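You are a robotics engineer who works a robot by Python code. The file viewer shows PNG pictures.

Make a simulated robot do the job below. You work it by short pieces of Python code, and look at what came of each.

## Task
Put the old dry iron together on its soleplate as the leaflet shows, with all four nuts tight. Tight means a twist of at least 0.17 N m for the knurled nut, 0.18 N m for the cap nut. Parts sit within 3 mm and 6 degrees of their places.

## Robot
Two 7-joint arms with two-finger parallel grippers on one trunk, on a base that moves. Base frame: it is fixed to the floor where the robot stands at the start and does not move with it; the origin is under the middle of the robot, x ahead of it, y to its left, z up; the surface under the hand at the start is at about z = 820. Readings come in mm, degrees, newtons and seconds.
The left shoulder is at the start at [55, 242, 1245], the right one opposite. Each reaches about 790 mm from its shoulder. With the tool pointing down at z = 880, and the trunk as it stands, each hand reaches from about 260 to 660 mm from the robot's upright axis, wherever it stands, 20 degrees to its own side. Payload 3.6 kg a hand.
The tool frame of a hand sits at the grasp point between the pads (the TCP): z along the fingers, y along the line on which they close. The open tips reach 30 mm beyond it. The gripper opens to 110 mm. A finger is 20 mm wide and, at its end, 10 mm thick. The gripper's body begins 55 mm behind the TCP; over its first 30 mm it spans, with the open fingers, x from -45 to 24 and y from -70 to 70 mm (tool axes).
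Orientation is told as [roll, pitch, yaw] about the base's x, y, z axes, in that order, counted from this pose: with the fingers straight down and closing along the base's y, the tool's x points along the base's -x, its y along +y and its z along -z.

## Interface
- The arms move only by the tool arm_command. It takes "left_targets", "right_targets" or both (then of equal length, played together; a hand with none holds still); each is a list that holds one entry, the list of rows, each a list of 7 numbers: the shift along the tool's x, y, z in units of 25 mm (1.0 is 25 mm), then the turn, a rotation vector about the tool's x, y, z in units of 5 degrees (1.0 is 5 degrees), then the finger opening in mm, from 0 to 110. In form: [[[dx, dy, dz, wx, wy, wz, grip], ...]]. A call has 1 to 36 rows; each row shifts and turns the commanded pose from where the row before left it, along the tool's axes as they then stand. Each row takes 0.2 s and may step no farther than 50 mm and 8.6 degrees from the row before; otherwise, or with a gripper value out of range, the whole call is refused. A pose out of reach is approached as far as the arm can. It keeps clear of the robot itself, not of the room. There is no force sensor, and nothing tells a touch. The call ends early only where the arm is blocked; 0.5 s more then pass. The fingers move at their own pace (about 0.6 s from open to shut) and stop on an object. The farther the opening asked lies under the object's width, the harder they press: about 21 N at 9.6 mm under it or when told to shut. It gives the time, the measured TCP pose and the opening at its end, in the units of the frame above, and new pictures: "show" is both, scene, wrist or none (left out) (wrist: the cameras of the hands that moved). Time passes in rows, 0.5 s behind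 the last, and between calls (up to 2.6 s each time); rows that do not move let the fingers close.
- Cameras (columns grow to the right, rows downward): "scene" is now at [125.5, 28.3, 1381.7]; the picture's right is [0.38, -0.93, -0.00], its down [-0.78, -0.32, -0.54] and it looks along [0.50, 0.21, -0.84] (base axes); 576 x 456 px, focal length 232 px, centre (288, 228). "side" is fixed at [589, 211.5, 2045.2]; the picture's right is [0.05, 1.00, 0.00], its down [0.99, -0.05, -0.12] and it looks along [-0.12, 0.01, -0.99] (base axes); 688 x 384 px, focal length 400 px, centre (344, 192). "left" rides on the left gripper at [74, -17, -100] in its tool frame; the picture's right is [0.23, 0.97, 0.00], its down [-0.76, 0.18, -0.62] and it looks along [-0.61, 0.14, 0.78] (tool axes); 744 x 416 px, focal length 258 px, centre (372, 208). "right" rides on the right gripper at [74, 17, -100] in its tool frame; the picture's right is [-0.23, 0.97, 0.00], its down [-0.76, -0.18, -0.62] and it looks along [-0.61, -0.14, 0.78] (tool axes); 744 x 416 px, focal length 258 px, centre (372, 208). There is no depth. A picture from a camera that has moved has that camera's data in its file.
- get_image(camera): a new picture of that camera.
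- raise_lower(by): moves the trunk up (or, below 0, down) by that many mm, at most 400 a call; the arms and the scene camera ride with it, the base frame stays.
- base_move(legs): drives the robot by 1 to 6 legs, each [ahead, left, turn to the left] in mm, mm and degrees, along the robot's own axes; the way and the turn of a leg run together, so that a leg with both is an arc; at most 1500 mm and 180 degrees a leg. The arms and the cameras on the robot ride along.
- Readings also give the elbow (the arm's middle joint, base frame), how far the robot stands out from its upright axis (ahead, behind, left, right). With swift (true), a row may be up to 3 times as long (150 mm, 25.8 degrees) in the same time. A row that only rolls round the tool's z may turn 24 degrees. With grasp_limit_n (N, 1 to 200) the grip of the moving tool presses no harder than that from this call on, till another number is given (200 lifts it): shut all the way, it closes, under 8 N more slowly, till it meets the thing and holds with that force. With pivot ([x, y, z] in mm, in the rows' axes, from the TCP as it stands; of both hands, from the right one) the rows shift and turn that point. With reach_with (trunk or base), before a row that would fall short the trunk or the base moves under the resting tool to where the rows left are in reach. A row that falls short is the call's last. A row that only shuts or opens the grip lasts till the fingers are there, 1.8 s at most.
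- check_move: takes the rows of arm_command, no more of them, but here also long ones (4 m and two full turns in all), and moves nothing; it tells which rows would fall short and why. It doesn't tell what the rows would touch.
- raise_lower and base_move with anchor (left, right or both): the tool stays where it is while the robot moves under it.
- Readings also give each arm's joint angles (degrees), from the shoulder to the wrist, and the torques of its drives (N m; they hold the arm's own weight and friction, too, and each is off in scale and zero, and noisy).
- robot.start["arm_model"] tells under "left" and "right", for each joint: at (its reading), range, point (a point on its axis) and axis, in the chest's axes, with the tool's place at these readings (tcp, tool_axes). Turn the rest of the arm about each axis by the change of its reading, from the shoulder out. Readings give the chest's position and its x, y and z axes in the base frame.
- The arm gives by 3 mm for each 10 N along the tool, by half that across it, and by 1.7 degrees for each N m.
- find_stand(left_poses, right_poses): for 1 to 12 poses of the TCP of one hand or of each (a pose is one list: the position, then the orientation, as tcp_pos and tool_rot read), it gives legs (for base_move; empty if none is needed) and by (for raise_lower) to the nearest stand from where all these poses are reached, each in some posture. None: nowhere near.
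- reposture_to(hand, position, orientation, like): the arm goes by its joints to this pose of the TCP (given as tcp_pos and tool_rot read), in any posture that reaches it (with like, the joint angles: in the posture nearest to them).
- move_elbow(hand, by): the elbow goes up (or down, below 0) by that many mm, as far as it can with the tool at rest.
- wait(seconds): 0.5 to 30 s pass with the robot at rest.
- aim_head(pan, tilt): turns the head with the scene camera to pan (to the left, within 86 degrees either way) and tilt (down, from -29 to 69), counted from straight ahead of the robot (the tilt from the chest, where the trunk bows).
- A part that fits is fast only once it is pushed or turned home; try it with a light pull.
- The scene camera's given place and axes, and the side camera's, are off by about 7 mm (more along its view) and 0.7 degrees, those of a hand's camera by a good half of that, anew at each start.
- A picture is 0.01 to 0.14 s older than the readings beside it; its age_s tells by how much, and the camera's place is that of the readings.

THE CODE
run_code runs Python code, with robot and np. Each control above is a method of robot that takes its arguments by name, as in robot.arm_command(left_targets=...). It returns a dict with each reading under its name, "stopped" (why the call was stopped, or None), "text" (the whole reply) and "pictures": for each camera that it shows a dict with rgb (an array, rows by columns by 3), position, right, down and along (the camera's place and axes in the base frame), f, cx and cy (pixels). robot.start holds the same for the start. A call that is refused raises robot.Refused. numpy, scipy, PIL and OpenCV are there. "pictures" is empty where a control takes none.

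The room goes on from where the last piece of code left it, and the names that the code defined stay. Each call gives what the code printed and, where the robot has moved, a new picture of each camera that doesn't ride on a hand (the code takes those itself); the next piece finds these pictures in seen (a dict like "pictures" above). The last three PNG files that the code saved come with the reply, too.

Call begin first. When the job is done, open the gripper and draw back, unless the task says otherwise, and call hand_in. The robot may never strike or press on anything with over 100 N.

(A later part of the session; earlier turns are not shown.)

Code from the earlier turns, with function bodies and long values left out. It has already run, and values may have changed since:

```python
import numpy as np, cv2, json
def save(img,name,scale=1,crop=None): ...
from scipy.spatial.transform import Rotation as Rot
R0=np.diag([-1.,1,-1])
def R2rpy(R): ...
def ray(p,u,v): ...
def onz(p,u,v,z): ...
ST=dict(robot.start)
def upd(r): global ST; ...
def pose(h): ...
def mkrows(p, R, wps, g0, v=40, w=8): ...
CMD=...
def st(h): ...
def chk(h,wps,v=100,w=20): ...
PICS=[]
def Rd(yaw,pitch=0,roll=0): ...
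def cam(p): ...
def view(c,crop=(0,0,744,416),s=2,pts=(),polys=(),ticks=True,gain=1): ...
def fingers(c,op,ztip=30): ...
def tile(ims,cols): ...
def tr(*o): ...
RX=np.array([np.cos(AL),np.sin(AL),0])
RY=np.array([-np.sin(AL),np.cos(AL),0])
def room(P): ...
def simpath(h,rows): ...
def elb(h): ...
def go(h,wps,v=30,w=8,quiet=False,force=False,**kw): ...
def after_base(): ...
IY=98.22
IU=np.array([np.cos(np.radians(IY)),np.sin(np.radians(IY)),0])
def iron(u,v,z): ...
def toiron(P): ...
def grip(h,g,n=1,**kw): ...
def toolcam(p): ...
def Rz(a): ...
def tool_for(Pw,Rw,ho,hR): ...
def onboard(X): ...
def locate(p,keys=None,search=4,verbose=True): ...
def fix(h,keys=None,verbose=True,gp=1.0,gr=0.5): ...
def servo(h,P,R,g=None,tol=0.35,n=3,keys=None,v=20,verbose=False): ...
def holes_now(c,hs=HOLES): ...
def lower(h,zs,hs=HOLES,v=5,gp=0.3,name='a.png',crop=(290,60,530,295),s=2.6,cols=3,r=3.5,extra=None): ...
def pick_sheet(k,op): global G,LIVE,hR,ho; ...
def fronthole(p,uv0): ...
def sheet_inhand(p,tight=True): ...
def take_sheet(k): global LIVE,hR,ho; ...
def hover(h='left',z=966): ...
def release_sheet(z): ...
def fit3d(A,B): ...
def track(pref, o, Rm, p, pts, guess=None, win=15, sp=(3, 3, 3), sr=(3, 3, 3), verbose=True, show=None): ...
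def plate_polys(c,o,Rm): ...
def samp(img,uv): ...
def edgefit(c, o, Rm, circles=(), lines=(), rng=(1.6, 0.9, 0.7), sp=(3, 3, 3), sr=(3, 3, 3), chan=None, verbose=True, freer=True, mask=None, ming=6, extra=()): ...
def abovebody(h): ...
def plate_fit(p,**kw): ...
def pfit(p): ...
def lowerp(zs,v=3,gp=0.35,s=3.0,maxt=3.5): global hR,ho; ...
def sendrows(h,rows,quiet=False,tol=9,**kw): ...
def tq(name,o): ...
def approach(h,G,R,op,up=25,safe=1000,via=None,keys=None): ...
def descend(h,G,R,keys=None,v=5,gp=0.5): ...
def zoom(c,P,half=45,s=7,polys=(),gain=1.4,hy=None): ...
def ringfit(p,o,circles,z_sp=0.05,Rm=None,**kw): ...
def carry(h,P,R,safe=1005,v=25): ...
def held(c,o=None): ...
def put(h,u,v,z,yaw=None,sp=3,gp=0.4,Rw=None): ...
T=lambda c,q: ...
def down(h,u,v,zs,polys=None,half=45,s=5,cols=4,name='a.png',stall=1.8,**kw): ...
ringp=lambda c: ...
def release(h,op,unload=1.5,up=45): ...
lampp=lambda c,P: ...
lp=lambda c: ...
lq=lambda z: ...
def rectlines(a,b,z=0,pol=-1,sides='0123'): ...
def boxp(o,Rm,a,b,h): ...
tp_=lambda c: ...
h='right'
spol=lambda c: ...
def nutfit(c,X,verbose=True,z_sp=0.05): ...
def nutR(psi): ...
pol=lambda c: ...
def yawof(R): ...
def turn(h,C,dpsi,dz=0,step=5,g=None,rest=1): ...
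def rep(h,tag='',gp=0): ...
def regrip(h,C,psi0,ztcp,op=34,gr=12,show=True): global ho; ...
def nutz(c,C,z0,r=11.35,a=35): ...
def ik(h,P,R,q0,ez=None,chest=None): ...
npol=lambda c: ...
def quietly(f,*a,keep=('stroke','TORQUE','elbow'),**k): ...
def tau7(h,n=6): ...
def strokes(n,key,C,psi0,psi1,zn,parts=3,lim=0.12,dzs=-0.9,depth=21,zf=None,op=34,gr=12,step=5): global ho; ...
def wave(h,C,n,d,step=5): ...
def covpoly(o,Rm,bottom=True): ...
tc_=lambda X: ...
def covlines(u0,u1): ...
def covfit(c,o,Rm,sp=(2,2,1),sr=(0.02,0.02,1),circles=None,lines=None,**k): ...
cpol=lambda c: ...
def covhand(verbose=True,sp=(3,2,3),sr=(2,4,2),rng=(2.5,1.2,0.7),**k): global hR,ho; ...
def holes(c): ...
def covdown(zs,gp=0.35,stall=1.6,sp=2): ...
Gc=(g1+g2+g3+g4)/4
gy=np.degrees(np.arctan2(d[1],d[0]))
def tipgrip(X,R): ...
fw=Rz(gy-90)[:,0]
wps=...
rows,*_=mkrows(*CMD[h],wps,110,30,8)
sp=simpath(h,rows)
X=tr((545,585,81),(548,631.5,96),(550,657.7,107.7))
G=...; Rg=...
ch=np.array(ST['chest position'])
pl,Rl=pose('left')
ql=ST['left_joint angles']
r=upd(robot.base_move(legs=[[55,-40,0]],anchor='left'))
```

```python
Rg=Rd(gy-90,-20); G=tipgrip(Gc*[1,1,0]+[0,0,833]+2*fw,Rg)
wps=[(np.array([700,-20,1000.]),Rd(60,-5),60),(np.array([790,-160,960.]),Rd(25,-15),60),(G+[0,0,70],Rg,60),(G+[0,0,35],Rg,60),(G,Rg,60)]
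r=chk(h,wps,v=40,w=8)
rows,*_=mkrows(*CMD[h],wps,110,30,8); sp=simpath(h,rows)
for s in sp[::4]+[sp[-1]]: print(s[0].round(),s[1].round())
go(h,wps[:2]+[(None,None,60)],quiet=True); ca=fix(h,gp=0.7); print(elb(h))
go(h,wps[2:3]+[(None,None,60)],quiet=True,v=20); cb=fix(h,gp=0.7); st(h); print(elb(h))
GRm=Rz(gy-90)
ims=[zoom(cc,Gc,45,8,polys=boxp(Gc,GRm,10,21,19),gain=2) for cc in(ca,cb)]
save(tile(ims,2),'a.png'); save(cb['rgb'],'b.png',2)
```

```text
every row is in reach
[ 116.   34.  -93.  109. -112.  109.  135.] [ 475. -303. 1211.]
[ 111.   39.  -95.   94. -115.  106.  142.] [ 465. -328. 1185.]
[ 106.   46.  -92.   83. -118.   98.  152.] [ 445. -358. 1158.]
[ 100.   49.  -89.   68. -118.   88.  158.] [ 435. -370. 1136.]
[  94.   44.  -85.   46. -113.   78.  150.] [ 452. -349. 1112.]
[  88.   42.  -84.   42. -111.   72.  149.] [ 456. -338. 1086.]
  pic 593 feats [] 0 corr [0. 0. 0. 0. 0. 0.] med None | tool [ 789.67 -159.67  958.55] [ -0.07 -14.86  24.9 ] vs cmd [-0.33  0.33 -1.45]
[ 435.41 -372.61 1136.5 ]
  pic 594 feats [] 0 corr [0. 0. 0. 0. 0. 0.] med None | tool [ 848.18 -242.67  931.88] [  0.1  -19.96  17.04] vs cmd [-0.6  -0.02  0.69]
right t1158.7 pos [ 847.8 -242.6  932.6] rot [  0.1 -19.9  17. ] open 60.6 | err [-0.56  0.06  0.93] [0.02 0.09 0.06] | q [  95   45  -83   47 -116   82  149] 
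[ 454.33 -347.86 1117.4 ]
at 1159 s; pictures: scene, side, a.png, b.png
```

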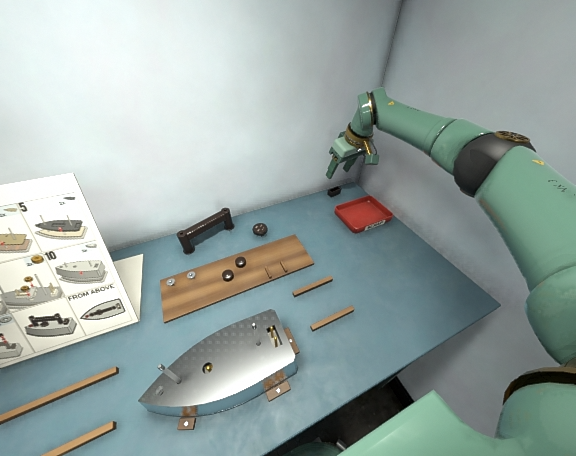

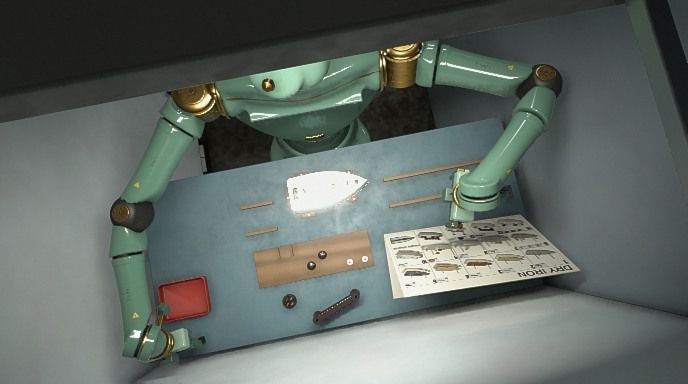

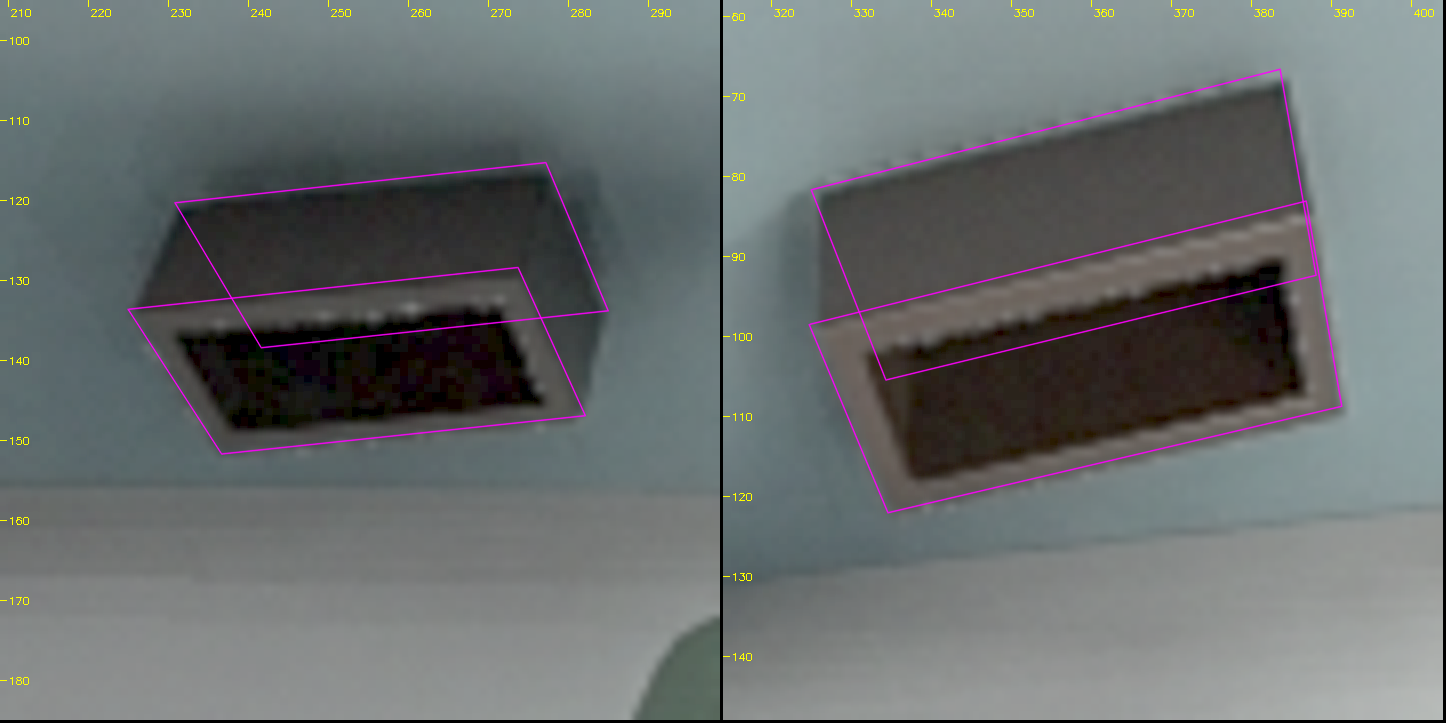

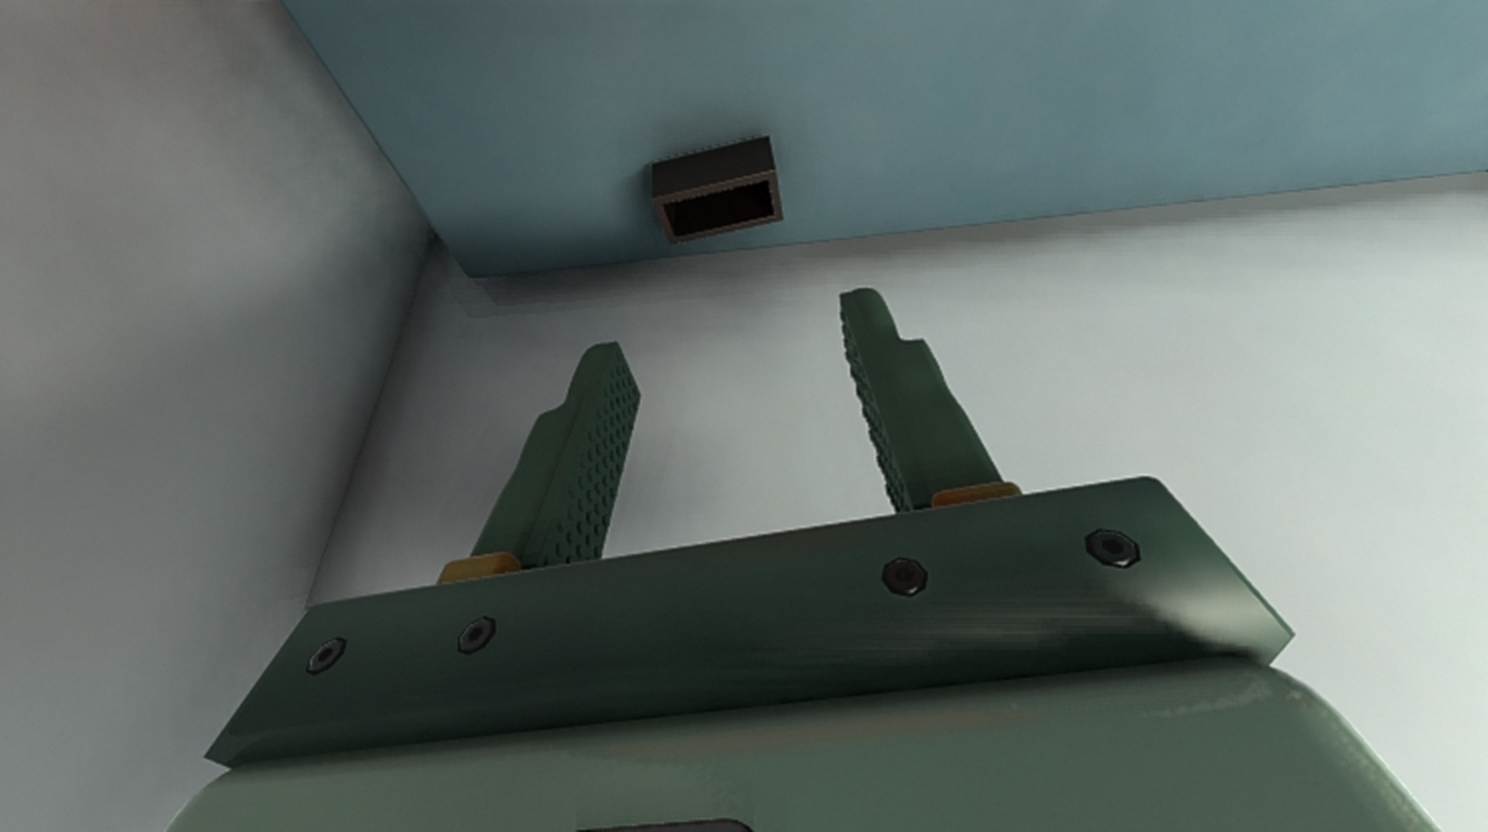

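```python
def glines(a=9.9,b=20.8,w=3.1,H=19):
    return rectlines(a,b,pol=0,sides='013')+rectlines(a-w,b-w,pol=1)+[((-a,-b,-H),(-a,b,-H),(-1,0,0),0)]
def gfit(c,o,Rm,sp=(2,2,1),sr=(0.02,0.02,2),**k): return edgefit(c,o,Rm,lines=glines(),sp=sp,sr=sr,ming=3,**k)
for cc in (ca,cb): o,Rm=gfit(cc,Gc,GRm,sp=(2,2,0.3))
Gc2,GR2=o,Rm; gy2=np.degrees(np.arctan2(Rm[1,0],Rm[0,0]))
Rg=Rd(gy2,-20); G=tipgrip(Gc2*[1,1,0]+[0,0,833]+2*Rm[:,0],Rg)
go(h,[(G+[0,0,22],Rg,58,10),(None,None,58)],quiet=True); c=fix(h,gp=0.6,gr=0.4)
o,Rm=gfit(c,Gc2,GR2,sp=(2,2,0.3)); CMD[h][0]=CMD[h][0]-0.6*(o-Gc2)*[1,1,0]
go(h,[(G,Rg,58,5),(None,None,58)],quiet=True); c=fix(h,gp=0,gr=0)
o,Rm=gfit(c,o,Rm,sp=(2,2,0.3)); ho=c['R'].T@(o-c['t']); hR=c['R'].T@Rm; print(ho)
gpol=lambda c: boxp(T(c,(0,0,0)),c['R']@hR,9.9,20.8,19)+boxp(T(c,(0,0,0)),c['R']@hR,6.8,17.7,0)[:1]
i1=zoom(c,o,70,4.5,polys=gpol(c)+fingers(c,58),gain=2)
grip(h,30,2); c2=fix(h,gp=0,gr=0)
t,R=CMD[h]
go(h,[(t+[0,0,8],None,None,4),(t+[0,0,30]-10*fw,None,None,10),(None,None,None)],quiet=True); c3=fix(h,gp=0.5)
ho[1]=0
ims=[i1,zoom(c2,o,70,4.5,polys=gpol(c2),gain=2),zoom(c3,T(c3,(0,0,0)),70,4.5,polys=gpol(c3),gain=2)]
save(tile(ims,3),'a.png')
```

```text
edgefit o [ 856.84 -240.21  843.99] rpy [-0.    0.   15.91] dr [] n 84 / 84 med 0.219
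   edgefit o [ 855.73 -240.03  845.71] rpy [ 0.    0.   16.15] dr [] n 84 / 84 med 0.162
  pic 595 feats [] 0 corr [0. 0. 0. 0. 0. 0.] med None | tool [ 846.85 -242.73  883.1 ] [  0.07 -19.82  16.14] vs cmd [-0.94 -0.41 -0.09]
   edgefit o [ 855.19 -240.11  845.7 ] rpy [ 0.    0.01 16.15] dr [] n 84 / 84 med 0.27
  pic 596 feats [] 0 corr [0. 0. 0. 0. 0. 0.] med None | tool [ 848.28 -243.01  862.72] [  0.11 -19.8   16.19] vs cmd [ 0.48 -0.68  1.53]
   edgefit o [ 855.81 -240.88  845.71] rpy [ 0.    0.01 16.19] dr [] n 83 / 84 med 0.222
[-1.6  -0.09 18.66]
   grip 30 -> 41.5
  pic 597 feats [] 0 corr [0. 0. 0. 0. 0. 0.] med None | tool [ 848.59 -243.29  862.19] [ -0.19 -20.16  16.25] vs cmd [ 0.8  -0.97  1.  ]
  pic 598 feats [] 0 corr [0. 0. 0. 0. 0. 0.] med None | tool [ 839.43 -246.36  891.31] [ -0.   -19.92  16.1 ] vs cmd [ 1.21 -1.13  0.12]
at 1164 s; pictures: scene, side, a.png
```

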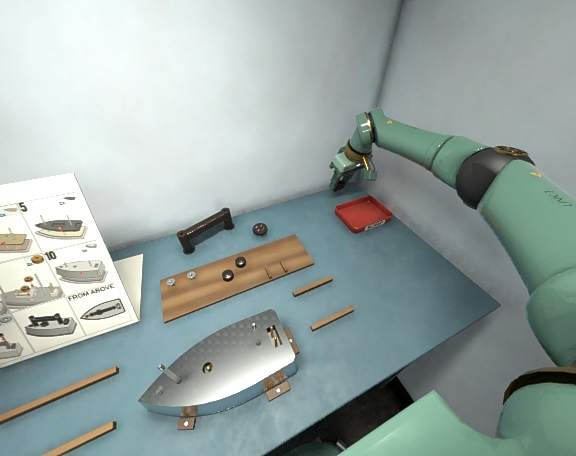

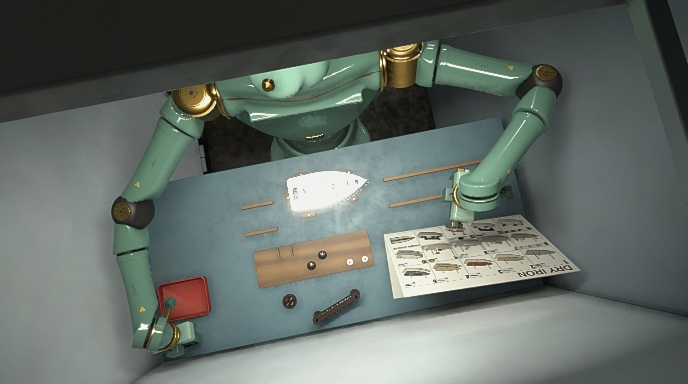

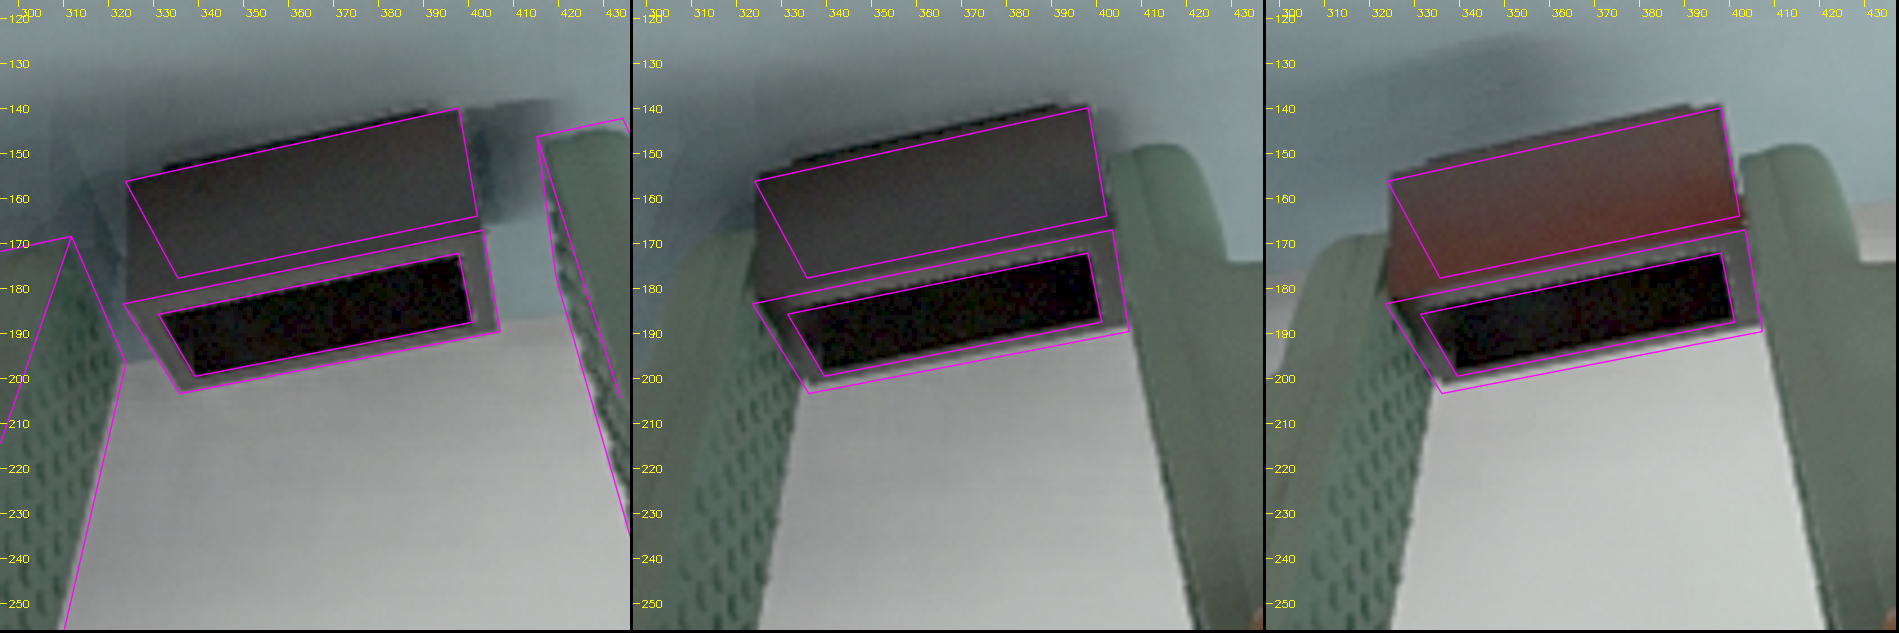

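```python
for b_,a_ in((20.8,9.9),(21,10),(21,10.5)):
    for i in(596,597,598):
        L=rectlines(a_,b_,pol=0,sides='0')+rectlines(a_-3,b_-3,pol=1)+[((-a_,-b_,-19),(-a_,b_,-19),(-1,0,0),0)][:0]+[((-a_,s*b_,0),(-a_,s*b_,-19),(0,s,0),0) for s in(1,-1)][:0]
        o1,R1=edgefit(toolcam(PICS[i]),ho+[0,0,0.5],hR,lines=L,sp=(5,2,5),sr=(0.01,0.01,0.01),ming=3,verbose=False); print(b_,a_,i,o1,cam(i)['t']+cam(i)['R']@o1)
save(tile([view(cam(i),(315,130,415,210),9,gain=2.5) for i in(596,598)],2),'a.png')
```

```text
20.8 9.9 596 [-2.03 -0.2  19.17] [ 856.39 -240.82  845.38]
20.8 9.9 597 [-1.65 -0.05 19.72] [ 856.63 -241.07  844.25]
20.8 9.9 598 [-1.85 -0.06 20.02] [ 847.67 -244.05  873.11]
21 10 596 [-2.93 -0.42 20.54] [ 857.71 -240.66  844.39]
21 10 597 [-2.46 -0.27 20.97] [ 857.84 -240.95  843.36]
21 10 598 [-2.7  -0.28 21.35] [ 848.94 -243.91  872.15]
21 10.5 596 [-2.9  -0.48 20.88] [ 857.81 -240.69  844.06]
21 10.5 597 [-3.73 -0.28 22.66] [ 859.55 -240.47  842.2 ]
21 10.5 598 [-5.99 -0.28 26.21] [ 853.5  -242.59  868.71]
at 1164 s; pictures: a.png
```

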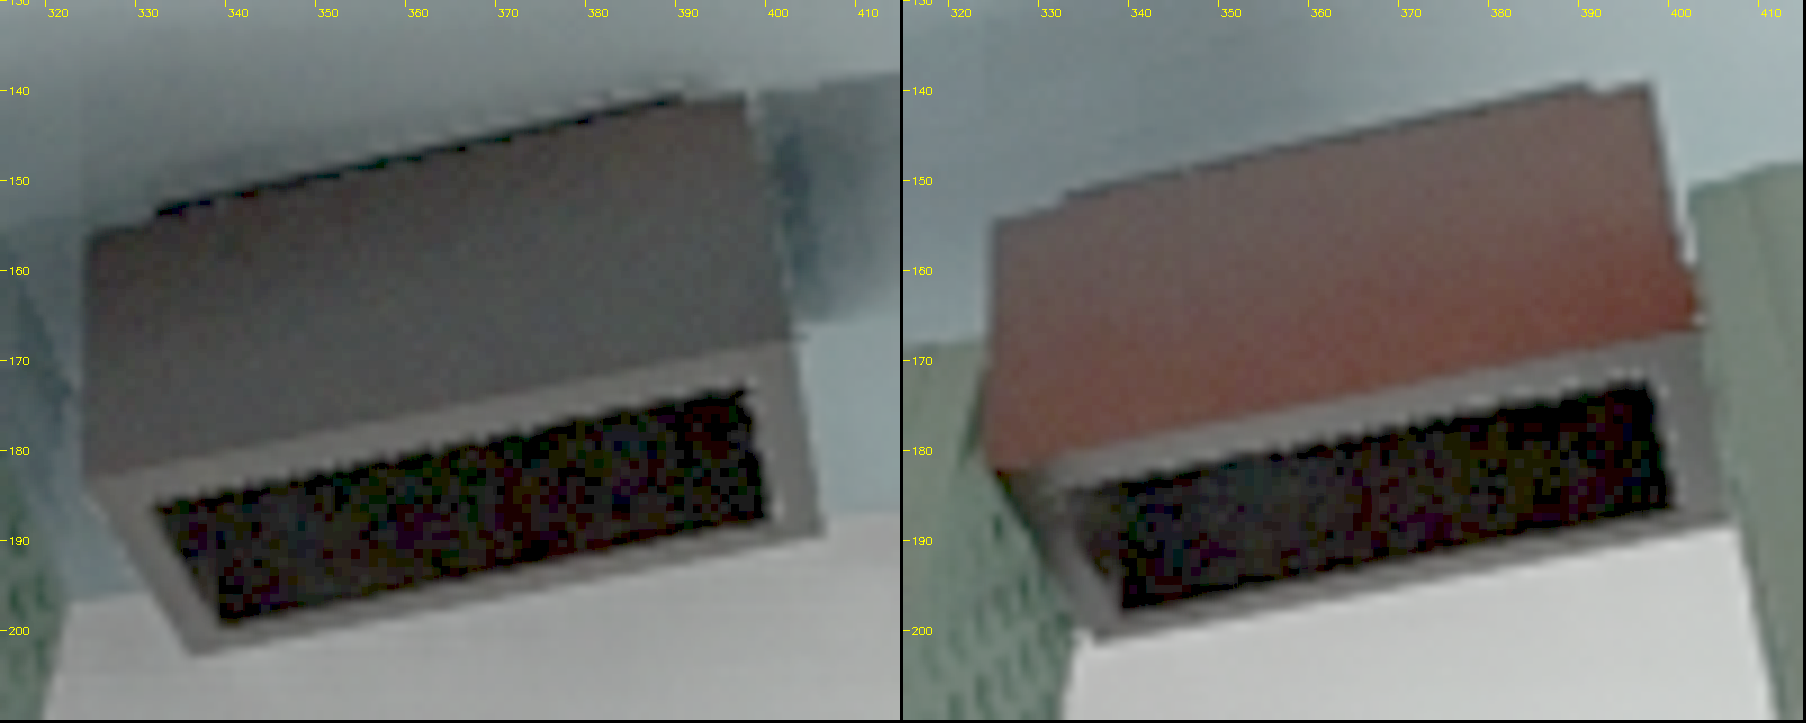

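```python
o596=np.array([857.75,-240.75,843.9])
for uv in((332.3,152.8),(390.8,140.2)): print('spigot',GR2.T@(onz(cam(596),*uv,821)-o596))
for uv in((324.5,156.5),(398,140)): 
    oo,dd=ray(cam(596),*uv); s=(-10-GR2[:,0]@(oo-o596))/(GR2[:,0]@dd); print('body bottom',GR2.T@(oo+s*dd-o596))
ho=np.array([-2.65,-0.15,21.2])
go(h,[(np.array([790,-160,960.]),Rd(25,-20),None),(np.array([720,-10,1000.]),Rd(65,-20),None),(None,None,None)],quiet=True); print(elb(h))
r=upd(robot.base_move(legs=[[-55,40,0]],anchor='left')); after_base()
P1,R1=tool_for(iron(-70,0,960),Rz(IY),ho,hR); print(P1,R2rpy(R1))
chk(h,[(P1+[0,0,30],R1,None),(P1-[0,0,60],R1,None)],v=40,w=8)
```

```text
spigot [ -7.5  -16.98 -22.9 ]
spigot [ -7.27  17.36 -22.9 ]
body bottom [-10.   -20.73 -18.79]
body bottom [-10.    21.25 -19.06]
[ 454.31 -349.37 1144.7 ]
left t1168.7 pos [ 502.   481.4 1051.9] rot [  0.    0.2 -99.9] open 110.3 | err [0. 0. 0.] [0. 0. 0.] | q [ 122   54  -97  104  144 -119  -18] 
[ 361.08  603.57 1205.3 ]
right t1168.7 pos [ 663.    24.3 1000.3] rot [ -0.2 -20.   65. ] open 41.5 | err [0. 0. 0.] [0. 0. 0.] | q [ 104   44  -85   91 -112   92  142] 
[ 403.35 -308.99 1143.9 ]
[55.4, 140.6, 7.7] [637.0, 316.0, 545.0, 508.0] [125.0, 150.0, 1135.8] None
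[444.13  59.48 979.05] [  0.11 -19.8   98.21]
every row is in reach
at 1169 s; pictures: scene, side
```

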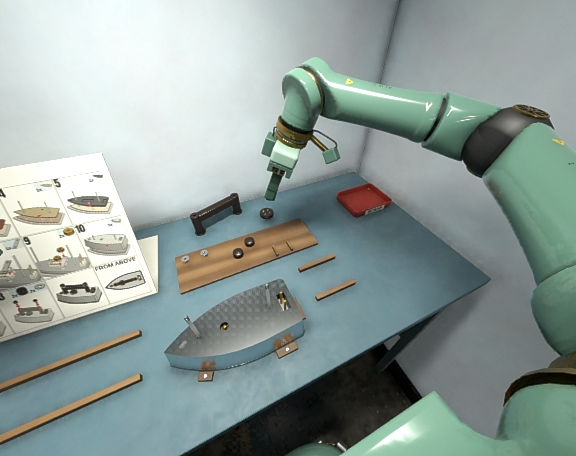

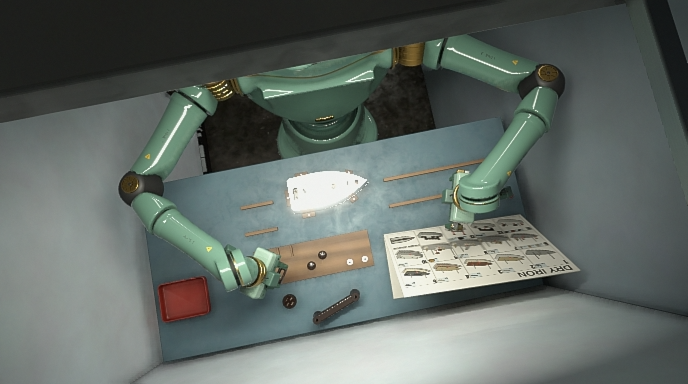

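```python
go(h,[(P1+[0,0,40],R1,None),(P1,R1,None,12),(None,None,None)],quiet=True); c=fix(h,gp=1,gr=0.7); st(h)
c=put(h,-70,0,935,sp=8,gp=0.6)
win=lambda z=884:[(boxp(iron(-70,0,z),Rz(IY),7.5,17.7,0)[0],(0,255,0))]
gpol=lambda c: boxp(T(c,(0,0,0)),c['R']@hR,10,21,19)+[(boxp(T(c,(0,0,-23)),c['R']@hR,7.2,17.2,0)[0],(255,255,0))]
save(c['rgb'],'b.png',2)
save(view(c,(280,60,460,220),7,polys=gpol(c)+win()+[(p,(0,255,0)) for p in covpoly(iron(0,0,884),Rz(IY),False)],gain=1.7),'a.png')
```

```text
pic 599 feats ['S0'] 0 corr [-0.27 -0.27 -0.07 -0.    0.    0.  ] med 0.01 | tool [442.91  58.59 979.3 ] [  0.31 -19.87  97.72] vs cmd [-1.22 -0.89  0.25]
right t1171.4 pos [443.4  58.4 978.8] rot [  0.3 -19.9  97.7] open 41.5 | err [ 0.49 -0.19 -0.5 ] [ 0.04  0.05 -0.15] | q [ 100   54  -82  134 -110   90  143] 
  put 935 600 part at [-69.66  -1.26 934.35] e [ 1.16  0.55 -0.63] open 41.5 tau [11.19  7.05 -0.1 ]
at 1173 s; pictures: scene, side, b.png, a.png
```

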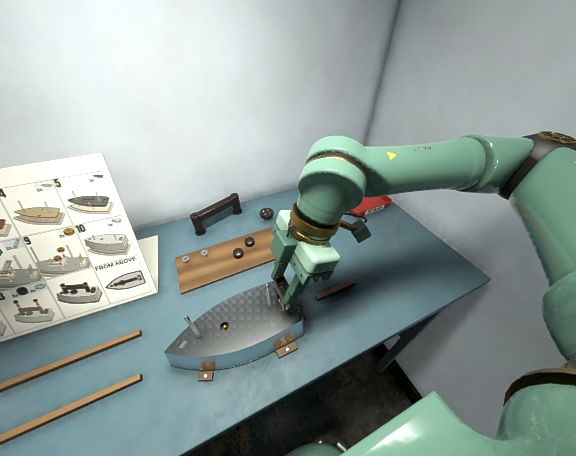

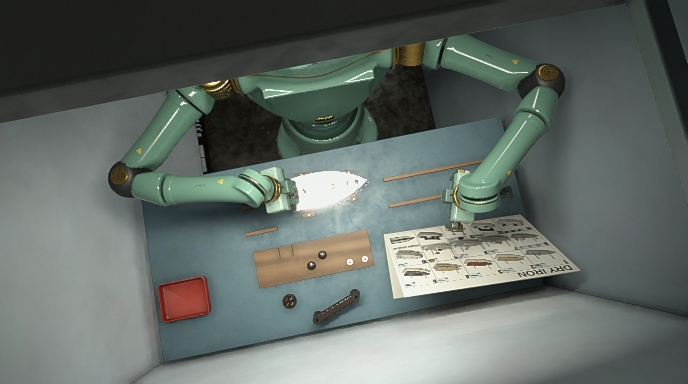

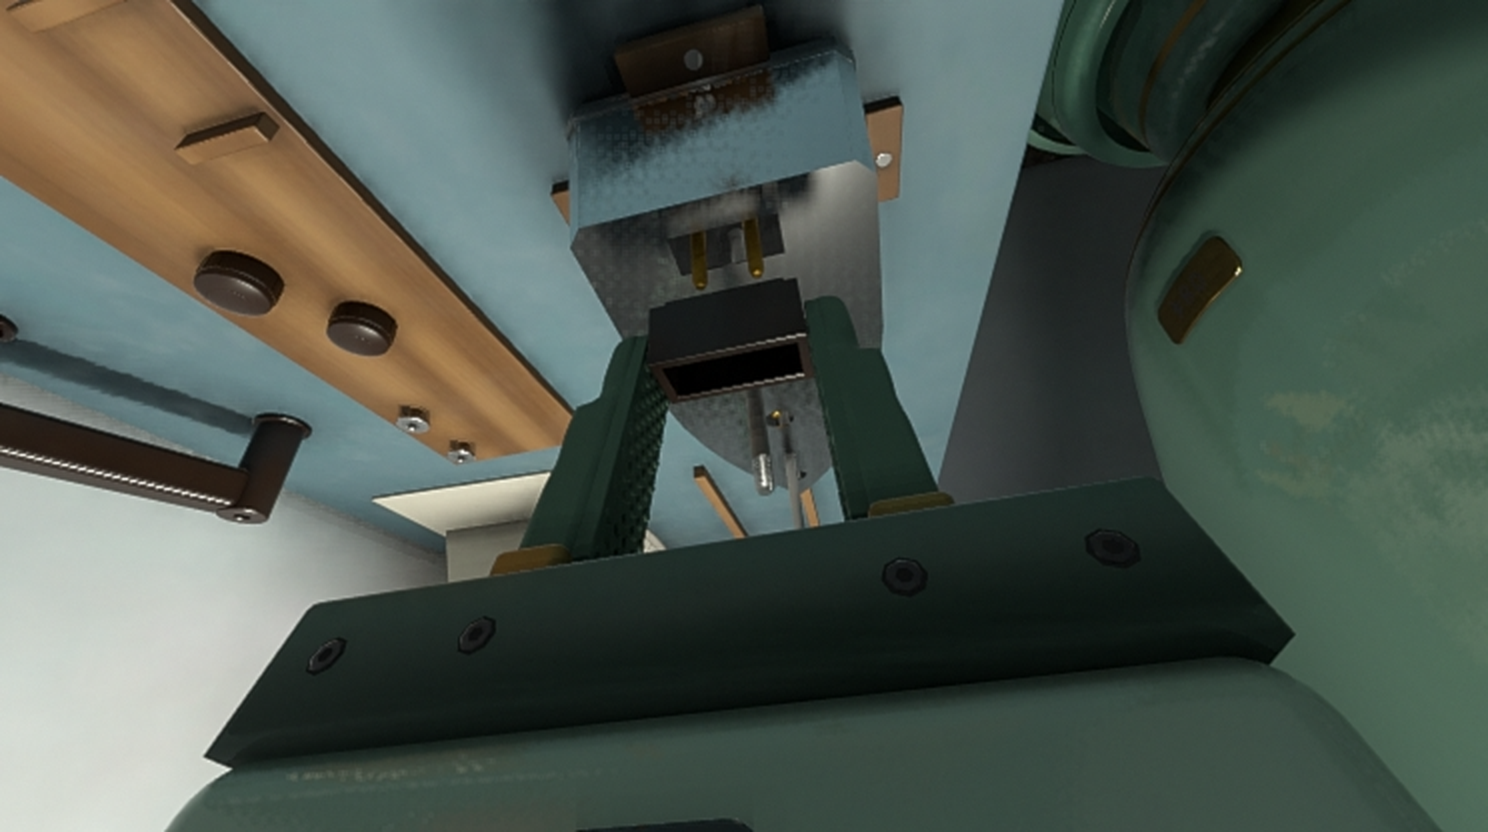

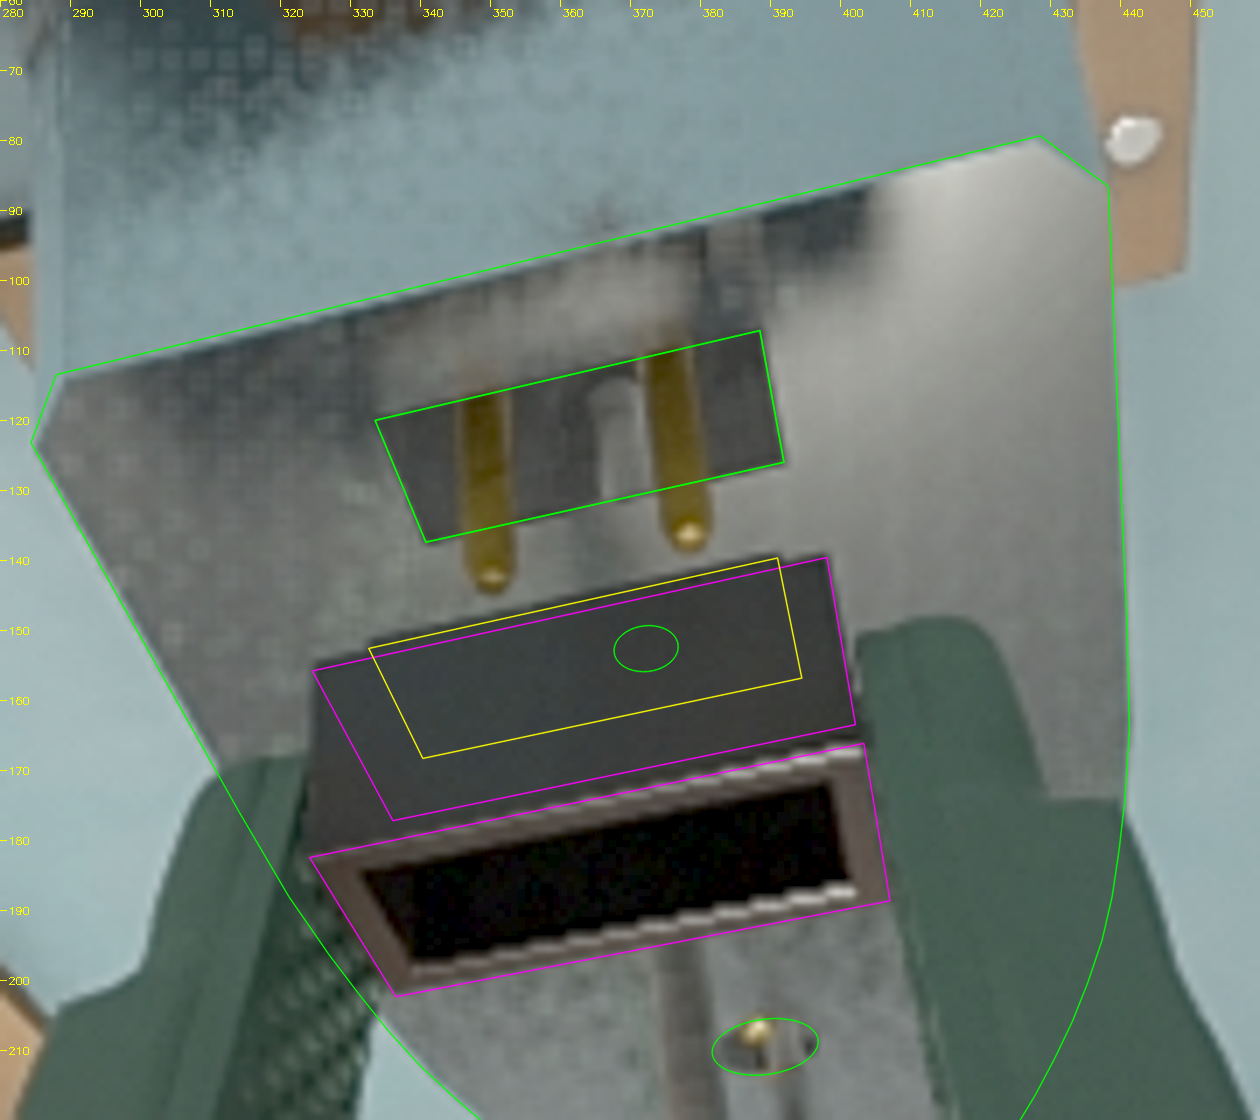

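```python
GL=rectlines(10,21,pol=0,sides='02')+rectlines(7,18,pol=1)+[((-7.2,-17,-23),(-7.2,17,-23),(-1,0,0),1)]+[((-10,s*21,-2),(-10,s*21,-19),(0,s,0),0) for s in(1,-1)][:0]
o1,R1_=edgefit(toolcam(PICS[600]),ho,hR,lines=GL,sp=(0.5,1,0.5),sr=(1,0.05,1),ming=3,rng=(1.2,0.8,0.6))
o1,R1_=edgefit(toolcam(PICS[598]),ho,hR,lines=GL,sp=(0.5,1,0.5),sr=(1,0.05,1),ming=3,rng=(1.2,0.8,0.6))
heel=[((-89.3,-40,0),(-89.3,40,0),(-1,0,0),0)]+covlines(-84,-25)
winl=[(np.add(A,(-70,0,0)),np.add(B,(-70,0,0)),n,p) for A,B,n,p in rectlines(7.5,17.7,pol=0)]
for i in (599,600):
    o2,R2_=edgefit(cam(i),iron(0,0,884),Rz(IY),lines=heel+winl,sp=(2,2,0.3),sr=(0.01,0.01,0.3),ming=3,rng=(1.5,0.9,0.7)); print(toiron(o2+R2_@[-70,0,0]))
print(Rot.from_matrix(R0@hR).as_euler('xyz',degrees=True))
```

```text
edgefit o [-1.32  0.1  19.34] rpy [ 0.07 20.76 -0.35] dr [] n 83 / 83 med 0.105
   edgefit o [-1.5  -0.12 19.51] rpy [ 0.67 21.09  0.22] dr [] n 81 / 83 med 0.12
   edgefit o [432.49 138.38 883.84] rpy [-0.   -0.   98.46] dr [] n 114 / 114 med 0.165
[-69.92   0.06 883.84]
   edgefit o [432.47 138.71 883.9 ] rpy [-0.   0.  98.4] dr [] n 111 / 114 med 0.129
[-69.59   0.1  883.9 ]
[-0.12 19.8  -0.03]
at 1173 s; pictures: none, as the robot has not moved
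```

```python
ho=np.array([-2.05,0,20.35]); hR=R0@Rot.from_euler('xyz',[0.2,20.3,-0.1],degrees=True).as_matrix()
pol=lambda c: gpol(c)+win()
c=down(h,-70,0,[925,916,910.5,908.3,906.8,905.3,904],pol,half=55,s=4.3,cols=4,gp=0.35,yaw=IY+0.15,stall=1.3)
```

```text
put 925 601 part at [-69.78  -0.66 924.18] e [ 0.61  0.37 -0.79] open 41.5 tau [11.06  7.07  0.17]
  put 916 602 part at [-69.98  -0.41 917.26] e [0.39 0.15 1.29] open 41.5 tau [10.79  7.02  0.55]
  put 910.5 603 part at [-69.56  -0.25 911.01] e [0.18 0.55 0.55] open 41.5 tau [11.42  7.05  0.75]
  put 908.3 604 part at [-69.61  -0.11 908.57] e [0.01 0.45 0.29] open 41.5 tau [10.93  6.94  0.31]
  put 906.8 605 part at [-69.94   0.71 906.54] e [-0.7  -0.14 -0.31] open 41.5 tau [10.89  7.43  0.68]
  put 905.3 606 part at [-70.72  -0.19 905.59] e [ 0.29 -0.68  0.29] open 41.5 tau [10.88  7.28  0.37]
  put 904 607 part at [-69.76   0.12 903.45] e [-0.11  0.23 -0.55] open 41.5 tau [10.87  7.02  0.54]
at 1178 s; pictures: scene, side, a.png
```

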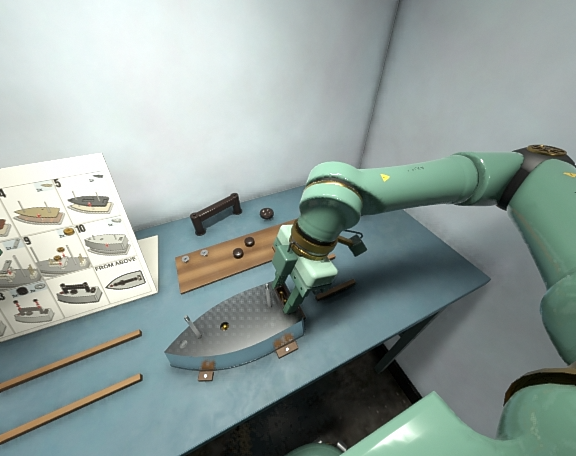

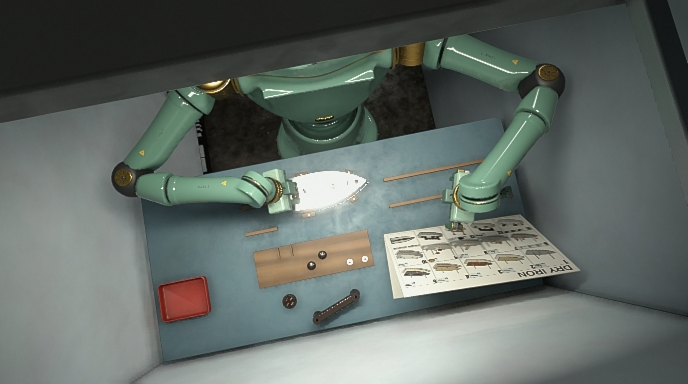

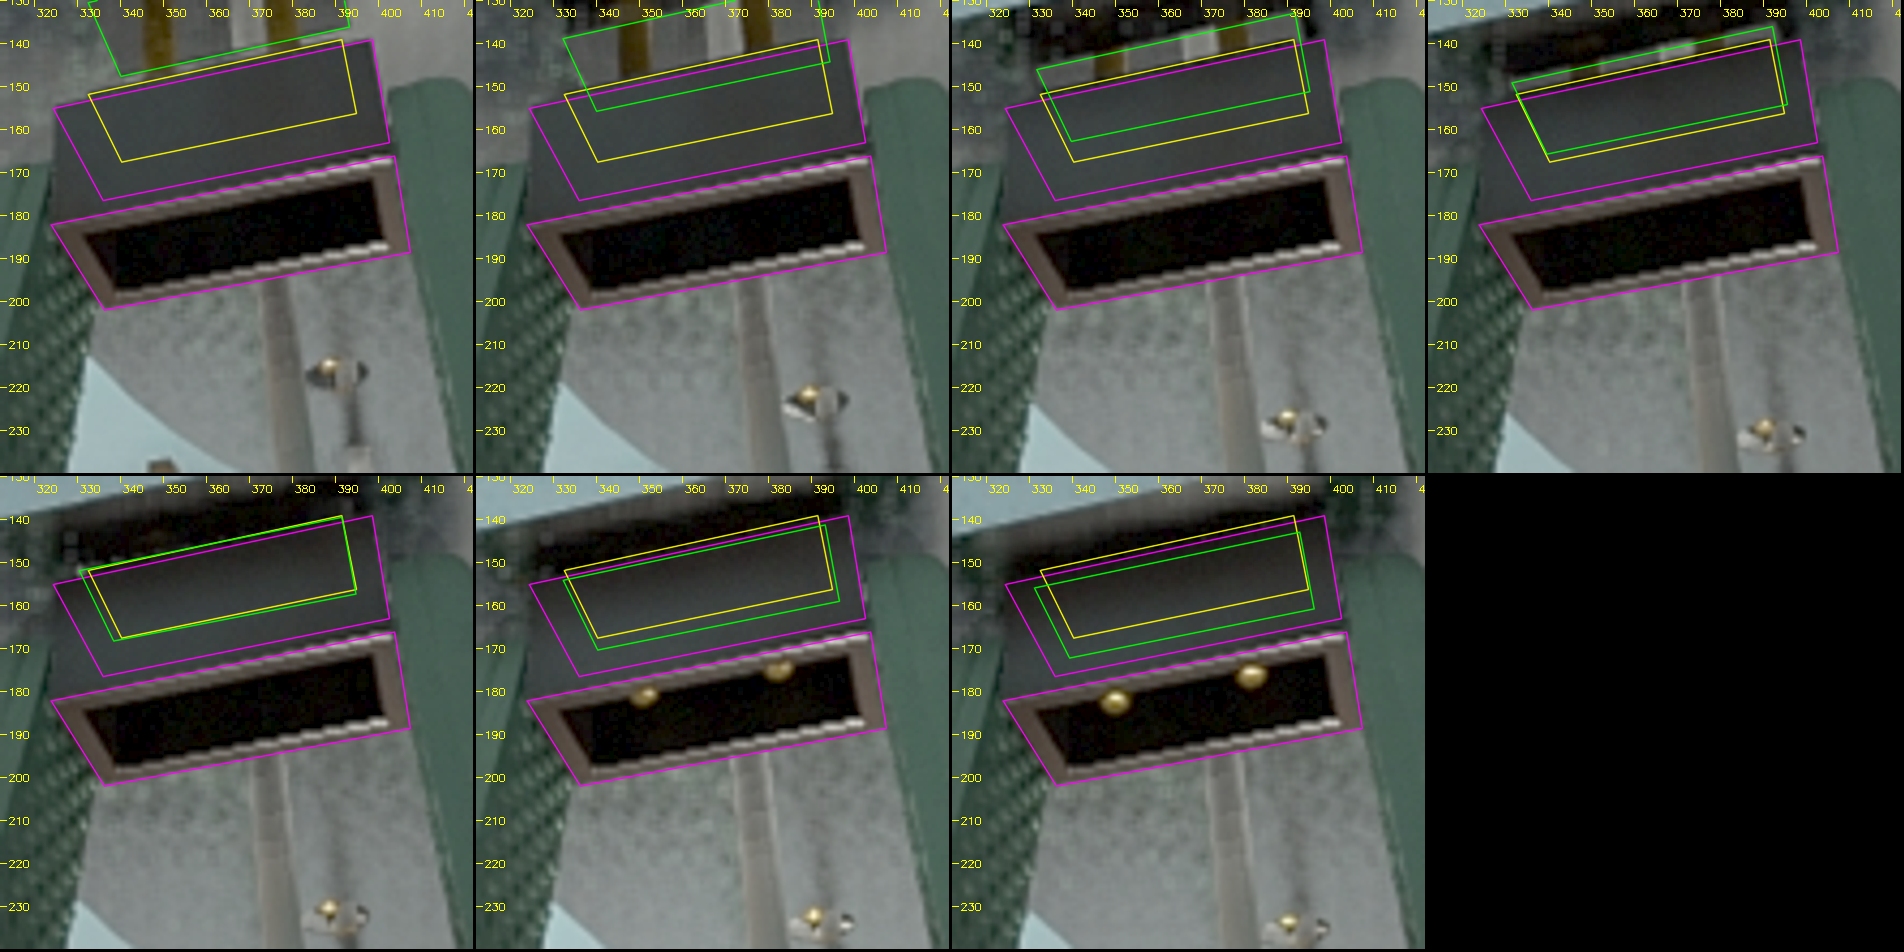

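```python
c=down(h,-70,0,[902.8,901.6,900.5,899.5],pol,half=55,s=4.3,cols=4,gp=0.1,yaw=IY+0.15,stall=2.6)
t,R=CMD[h]; ez=c['t'][2]-t[2]
go(h,[(t+[0,0,ez+1.8],None,None,2),(None,None,None)],quiet=True); c=fix(h,gp=0,gr=0,verbose=False); print('pull: part at',held(c),'e',c['t']-CMD[h][0],np.array(ST[h+'_joint torques'])[[0,2,3]])
go(h,[(t,None,None,2),(None,None,None)],quiet=True); c=fix(h,gp=0,gr=0,verbose=False); print('push: part at',held(c),'e',c['t']-CMD[h][0],np.array(ST[h+'_joint torques'])[[0,2,3]])
```

```text
put 902.8 608 part at [-69.83   0.09 903.24] e [-0.07  0.17  0.45] open 41.5 tau [10.56  6.27  0.12]
  put 901.6 609 part at [-69.98   0.26 903.25] e [-0.24 -0.    1.65] open 41.5 tau [9.73 5.46 0.65]
  put 900.5 610 part at [-69.96   0.22 903.22] e [-0.18  0.02  2.72] open 41.5 tau [ 8.94  4.41 -0.27]
  STALL
pull: part at [-70.1   -0.12 903.28] e [ 0.19 -0.06 -1.74] [11.66  7.41  0.35]
push: part at [-70.15  -0.14 903.25] e [ 0.2  -0.11  2.75] [7.91 4.44 0.14]
at 1182 s; pictures: scene, side, a.png
```

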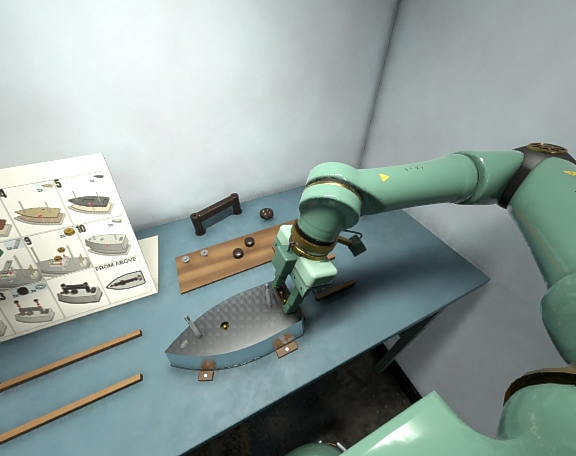

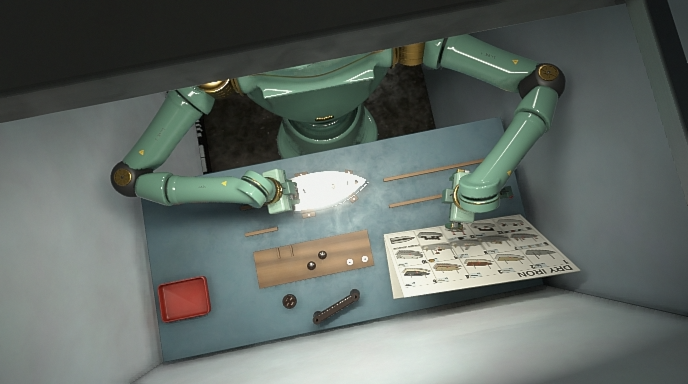

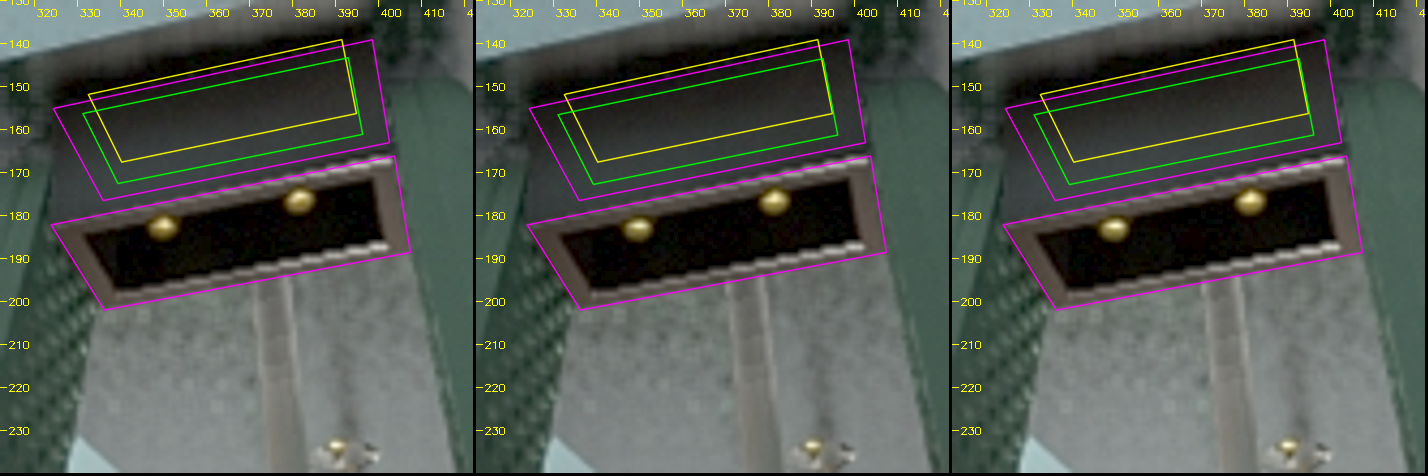

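```python
t,R=CMD[h]
go(h,[(t+[0,0,2.4],None,None)],quiet=True); grip(h,56,2)
go(h,[(t+[0,0,20]-4*IU,None,56,6),(t+[0,0,60]-10*IU,None,56,12),(None,None,56)],quiet=True); c=fix(h,gp=0.5)
i1=zoom(c,iron(-70,0,900),60,6,polys=boxp(iron(-70,0,903.2),Rz(IY),10,21,19),gain=1.8)
K0=np.array([752.5,30,840])
KP=[]
go(h,[(t+[0,0,95]-10*IU,None,70,20),(np.array([600,30,1010.]),Rd(IY,-8),70),(np.array([750,20,930.]),Rd(IY),70),(None,None,70)],quiet=True); c=fix(h,gp=0.7); KP.append(c['id'])
go(h,[(np.array([720,30,920.]),Rd(IY-70),70),(None,None,70)],quiet=True) if False else None
go(h,[(np.array([745,90,920.]),Rd(IY),70),(None,None,70)],quiet=True) if False else None
go(h,[(np.array([740,-30,900.]),Rd(IY),70),(None,None,70)],quiet=True); c=fix(h,gp=0.7); KP.append(c['id'])
save(tile([i1]+[zoom(cam(i),K0,50,6,gain=2.2) for i in KP],3),'a.png')
save(tile([zoom(cam(i),K0-[0,0,5],50,6,gain=2.4) for i in (231,543,368,553,352,234)],3),'b.png')
```

```text
grip 56 -> 55.6
  pic 613 feats ['S0', 'S1'] 0 corr [-0.55 -0.72  0.03 -0.01  0.    0.01] med 0.03 | tool [444.84  50.43 978.76] [ -0.21 -20.19  98.62] vs cmd [-0.69  0.16 -0.12]
  pic 614 feats [] 0 corr [0. 0. 0. 0. 0. 0.] med None | tool [750.13  17.64 930.65] [ 0.15 -0.26 97.87] vs cmd [ 0.13 -2.36  0.65]
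  pic 615 feats [] 0 corr [0. 0. 0. 0. 0. 0.] med None | tool [741.46 -28.3  900.27] [-0.01 -0.1  98.45] vs cmd [1.46 1.7  0.27]
at 1189 s; pictures: scene, side, b.png
```

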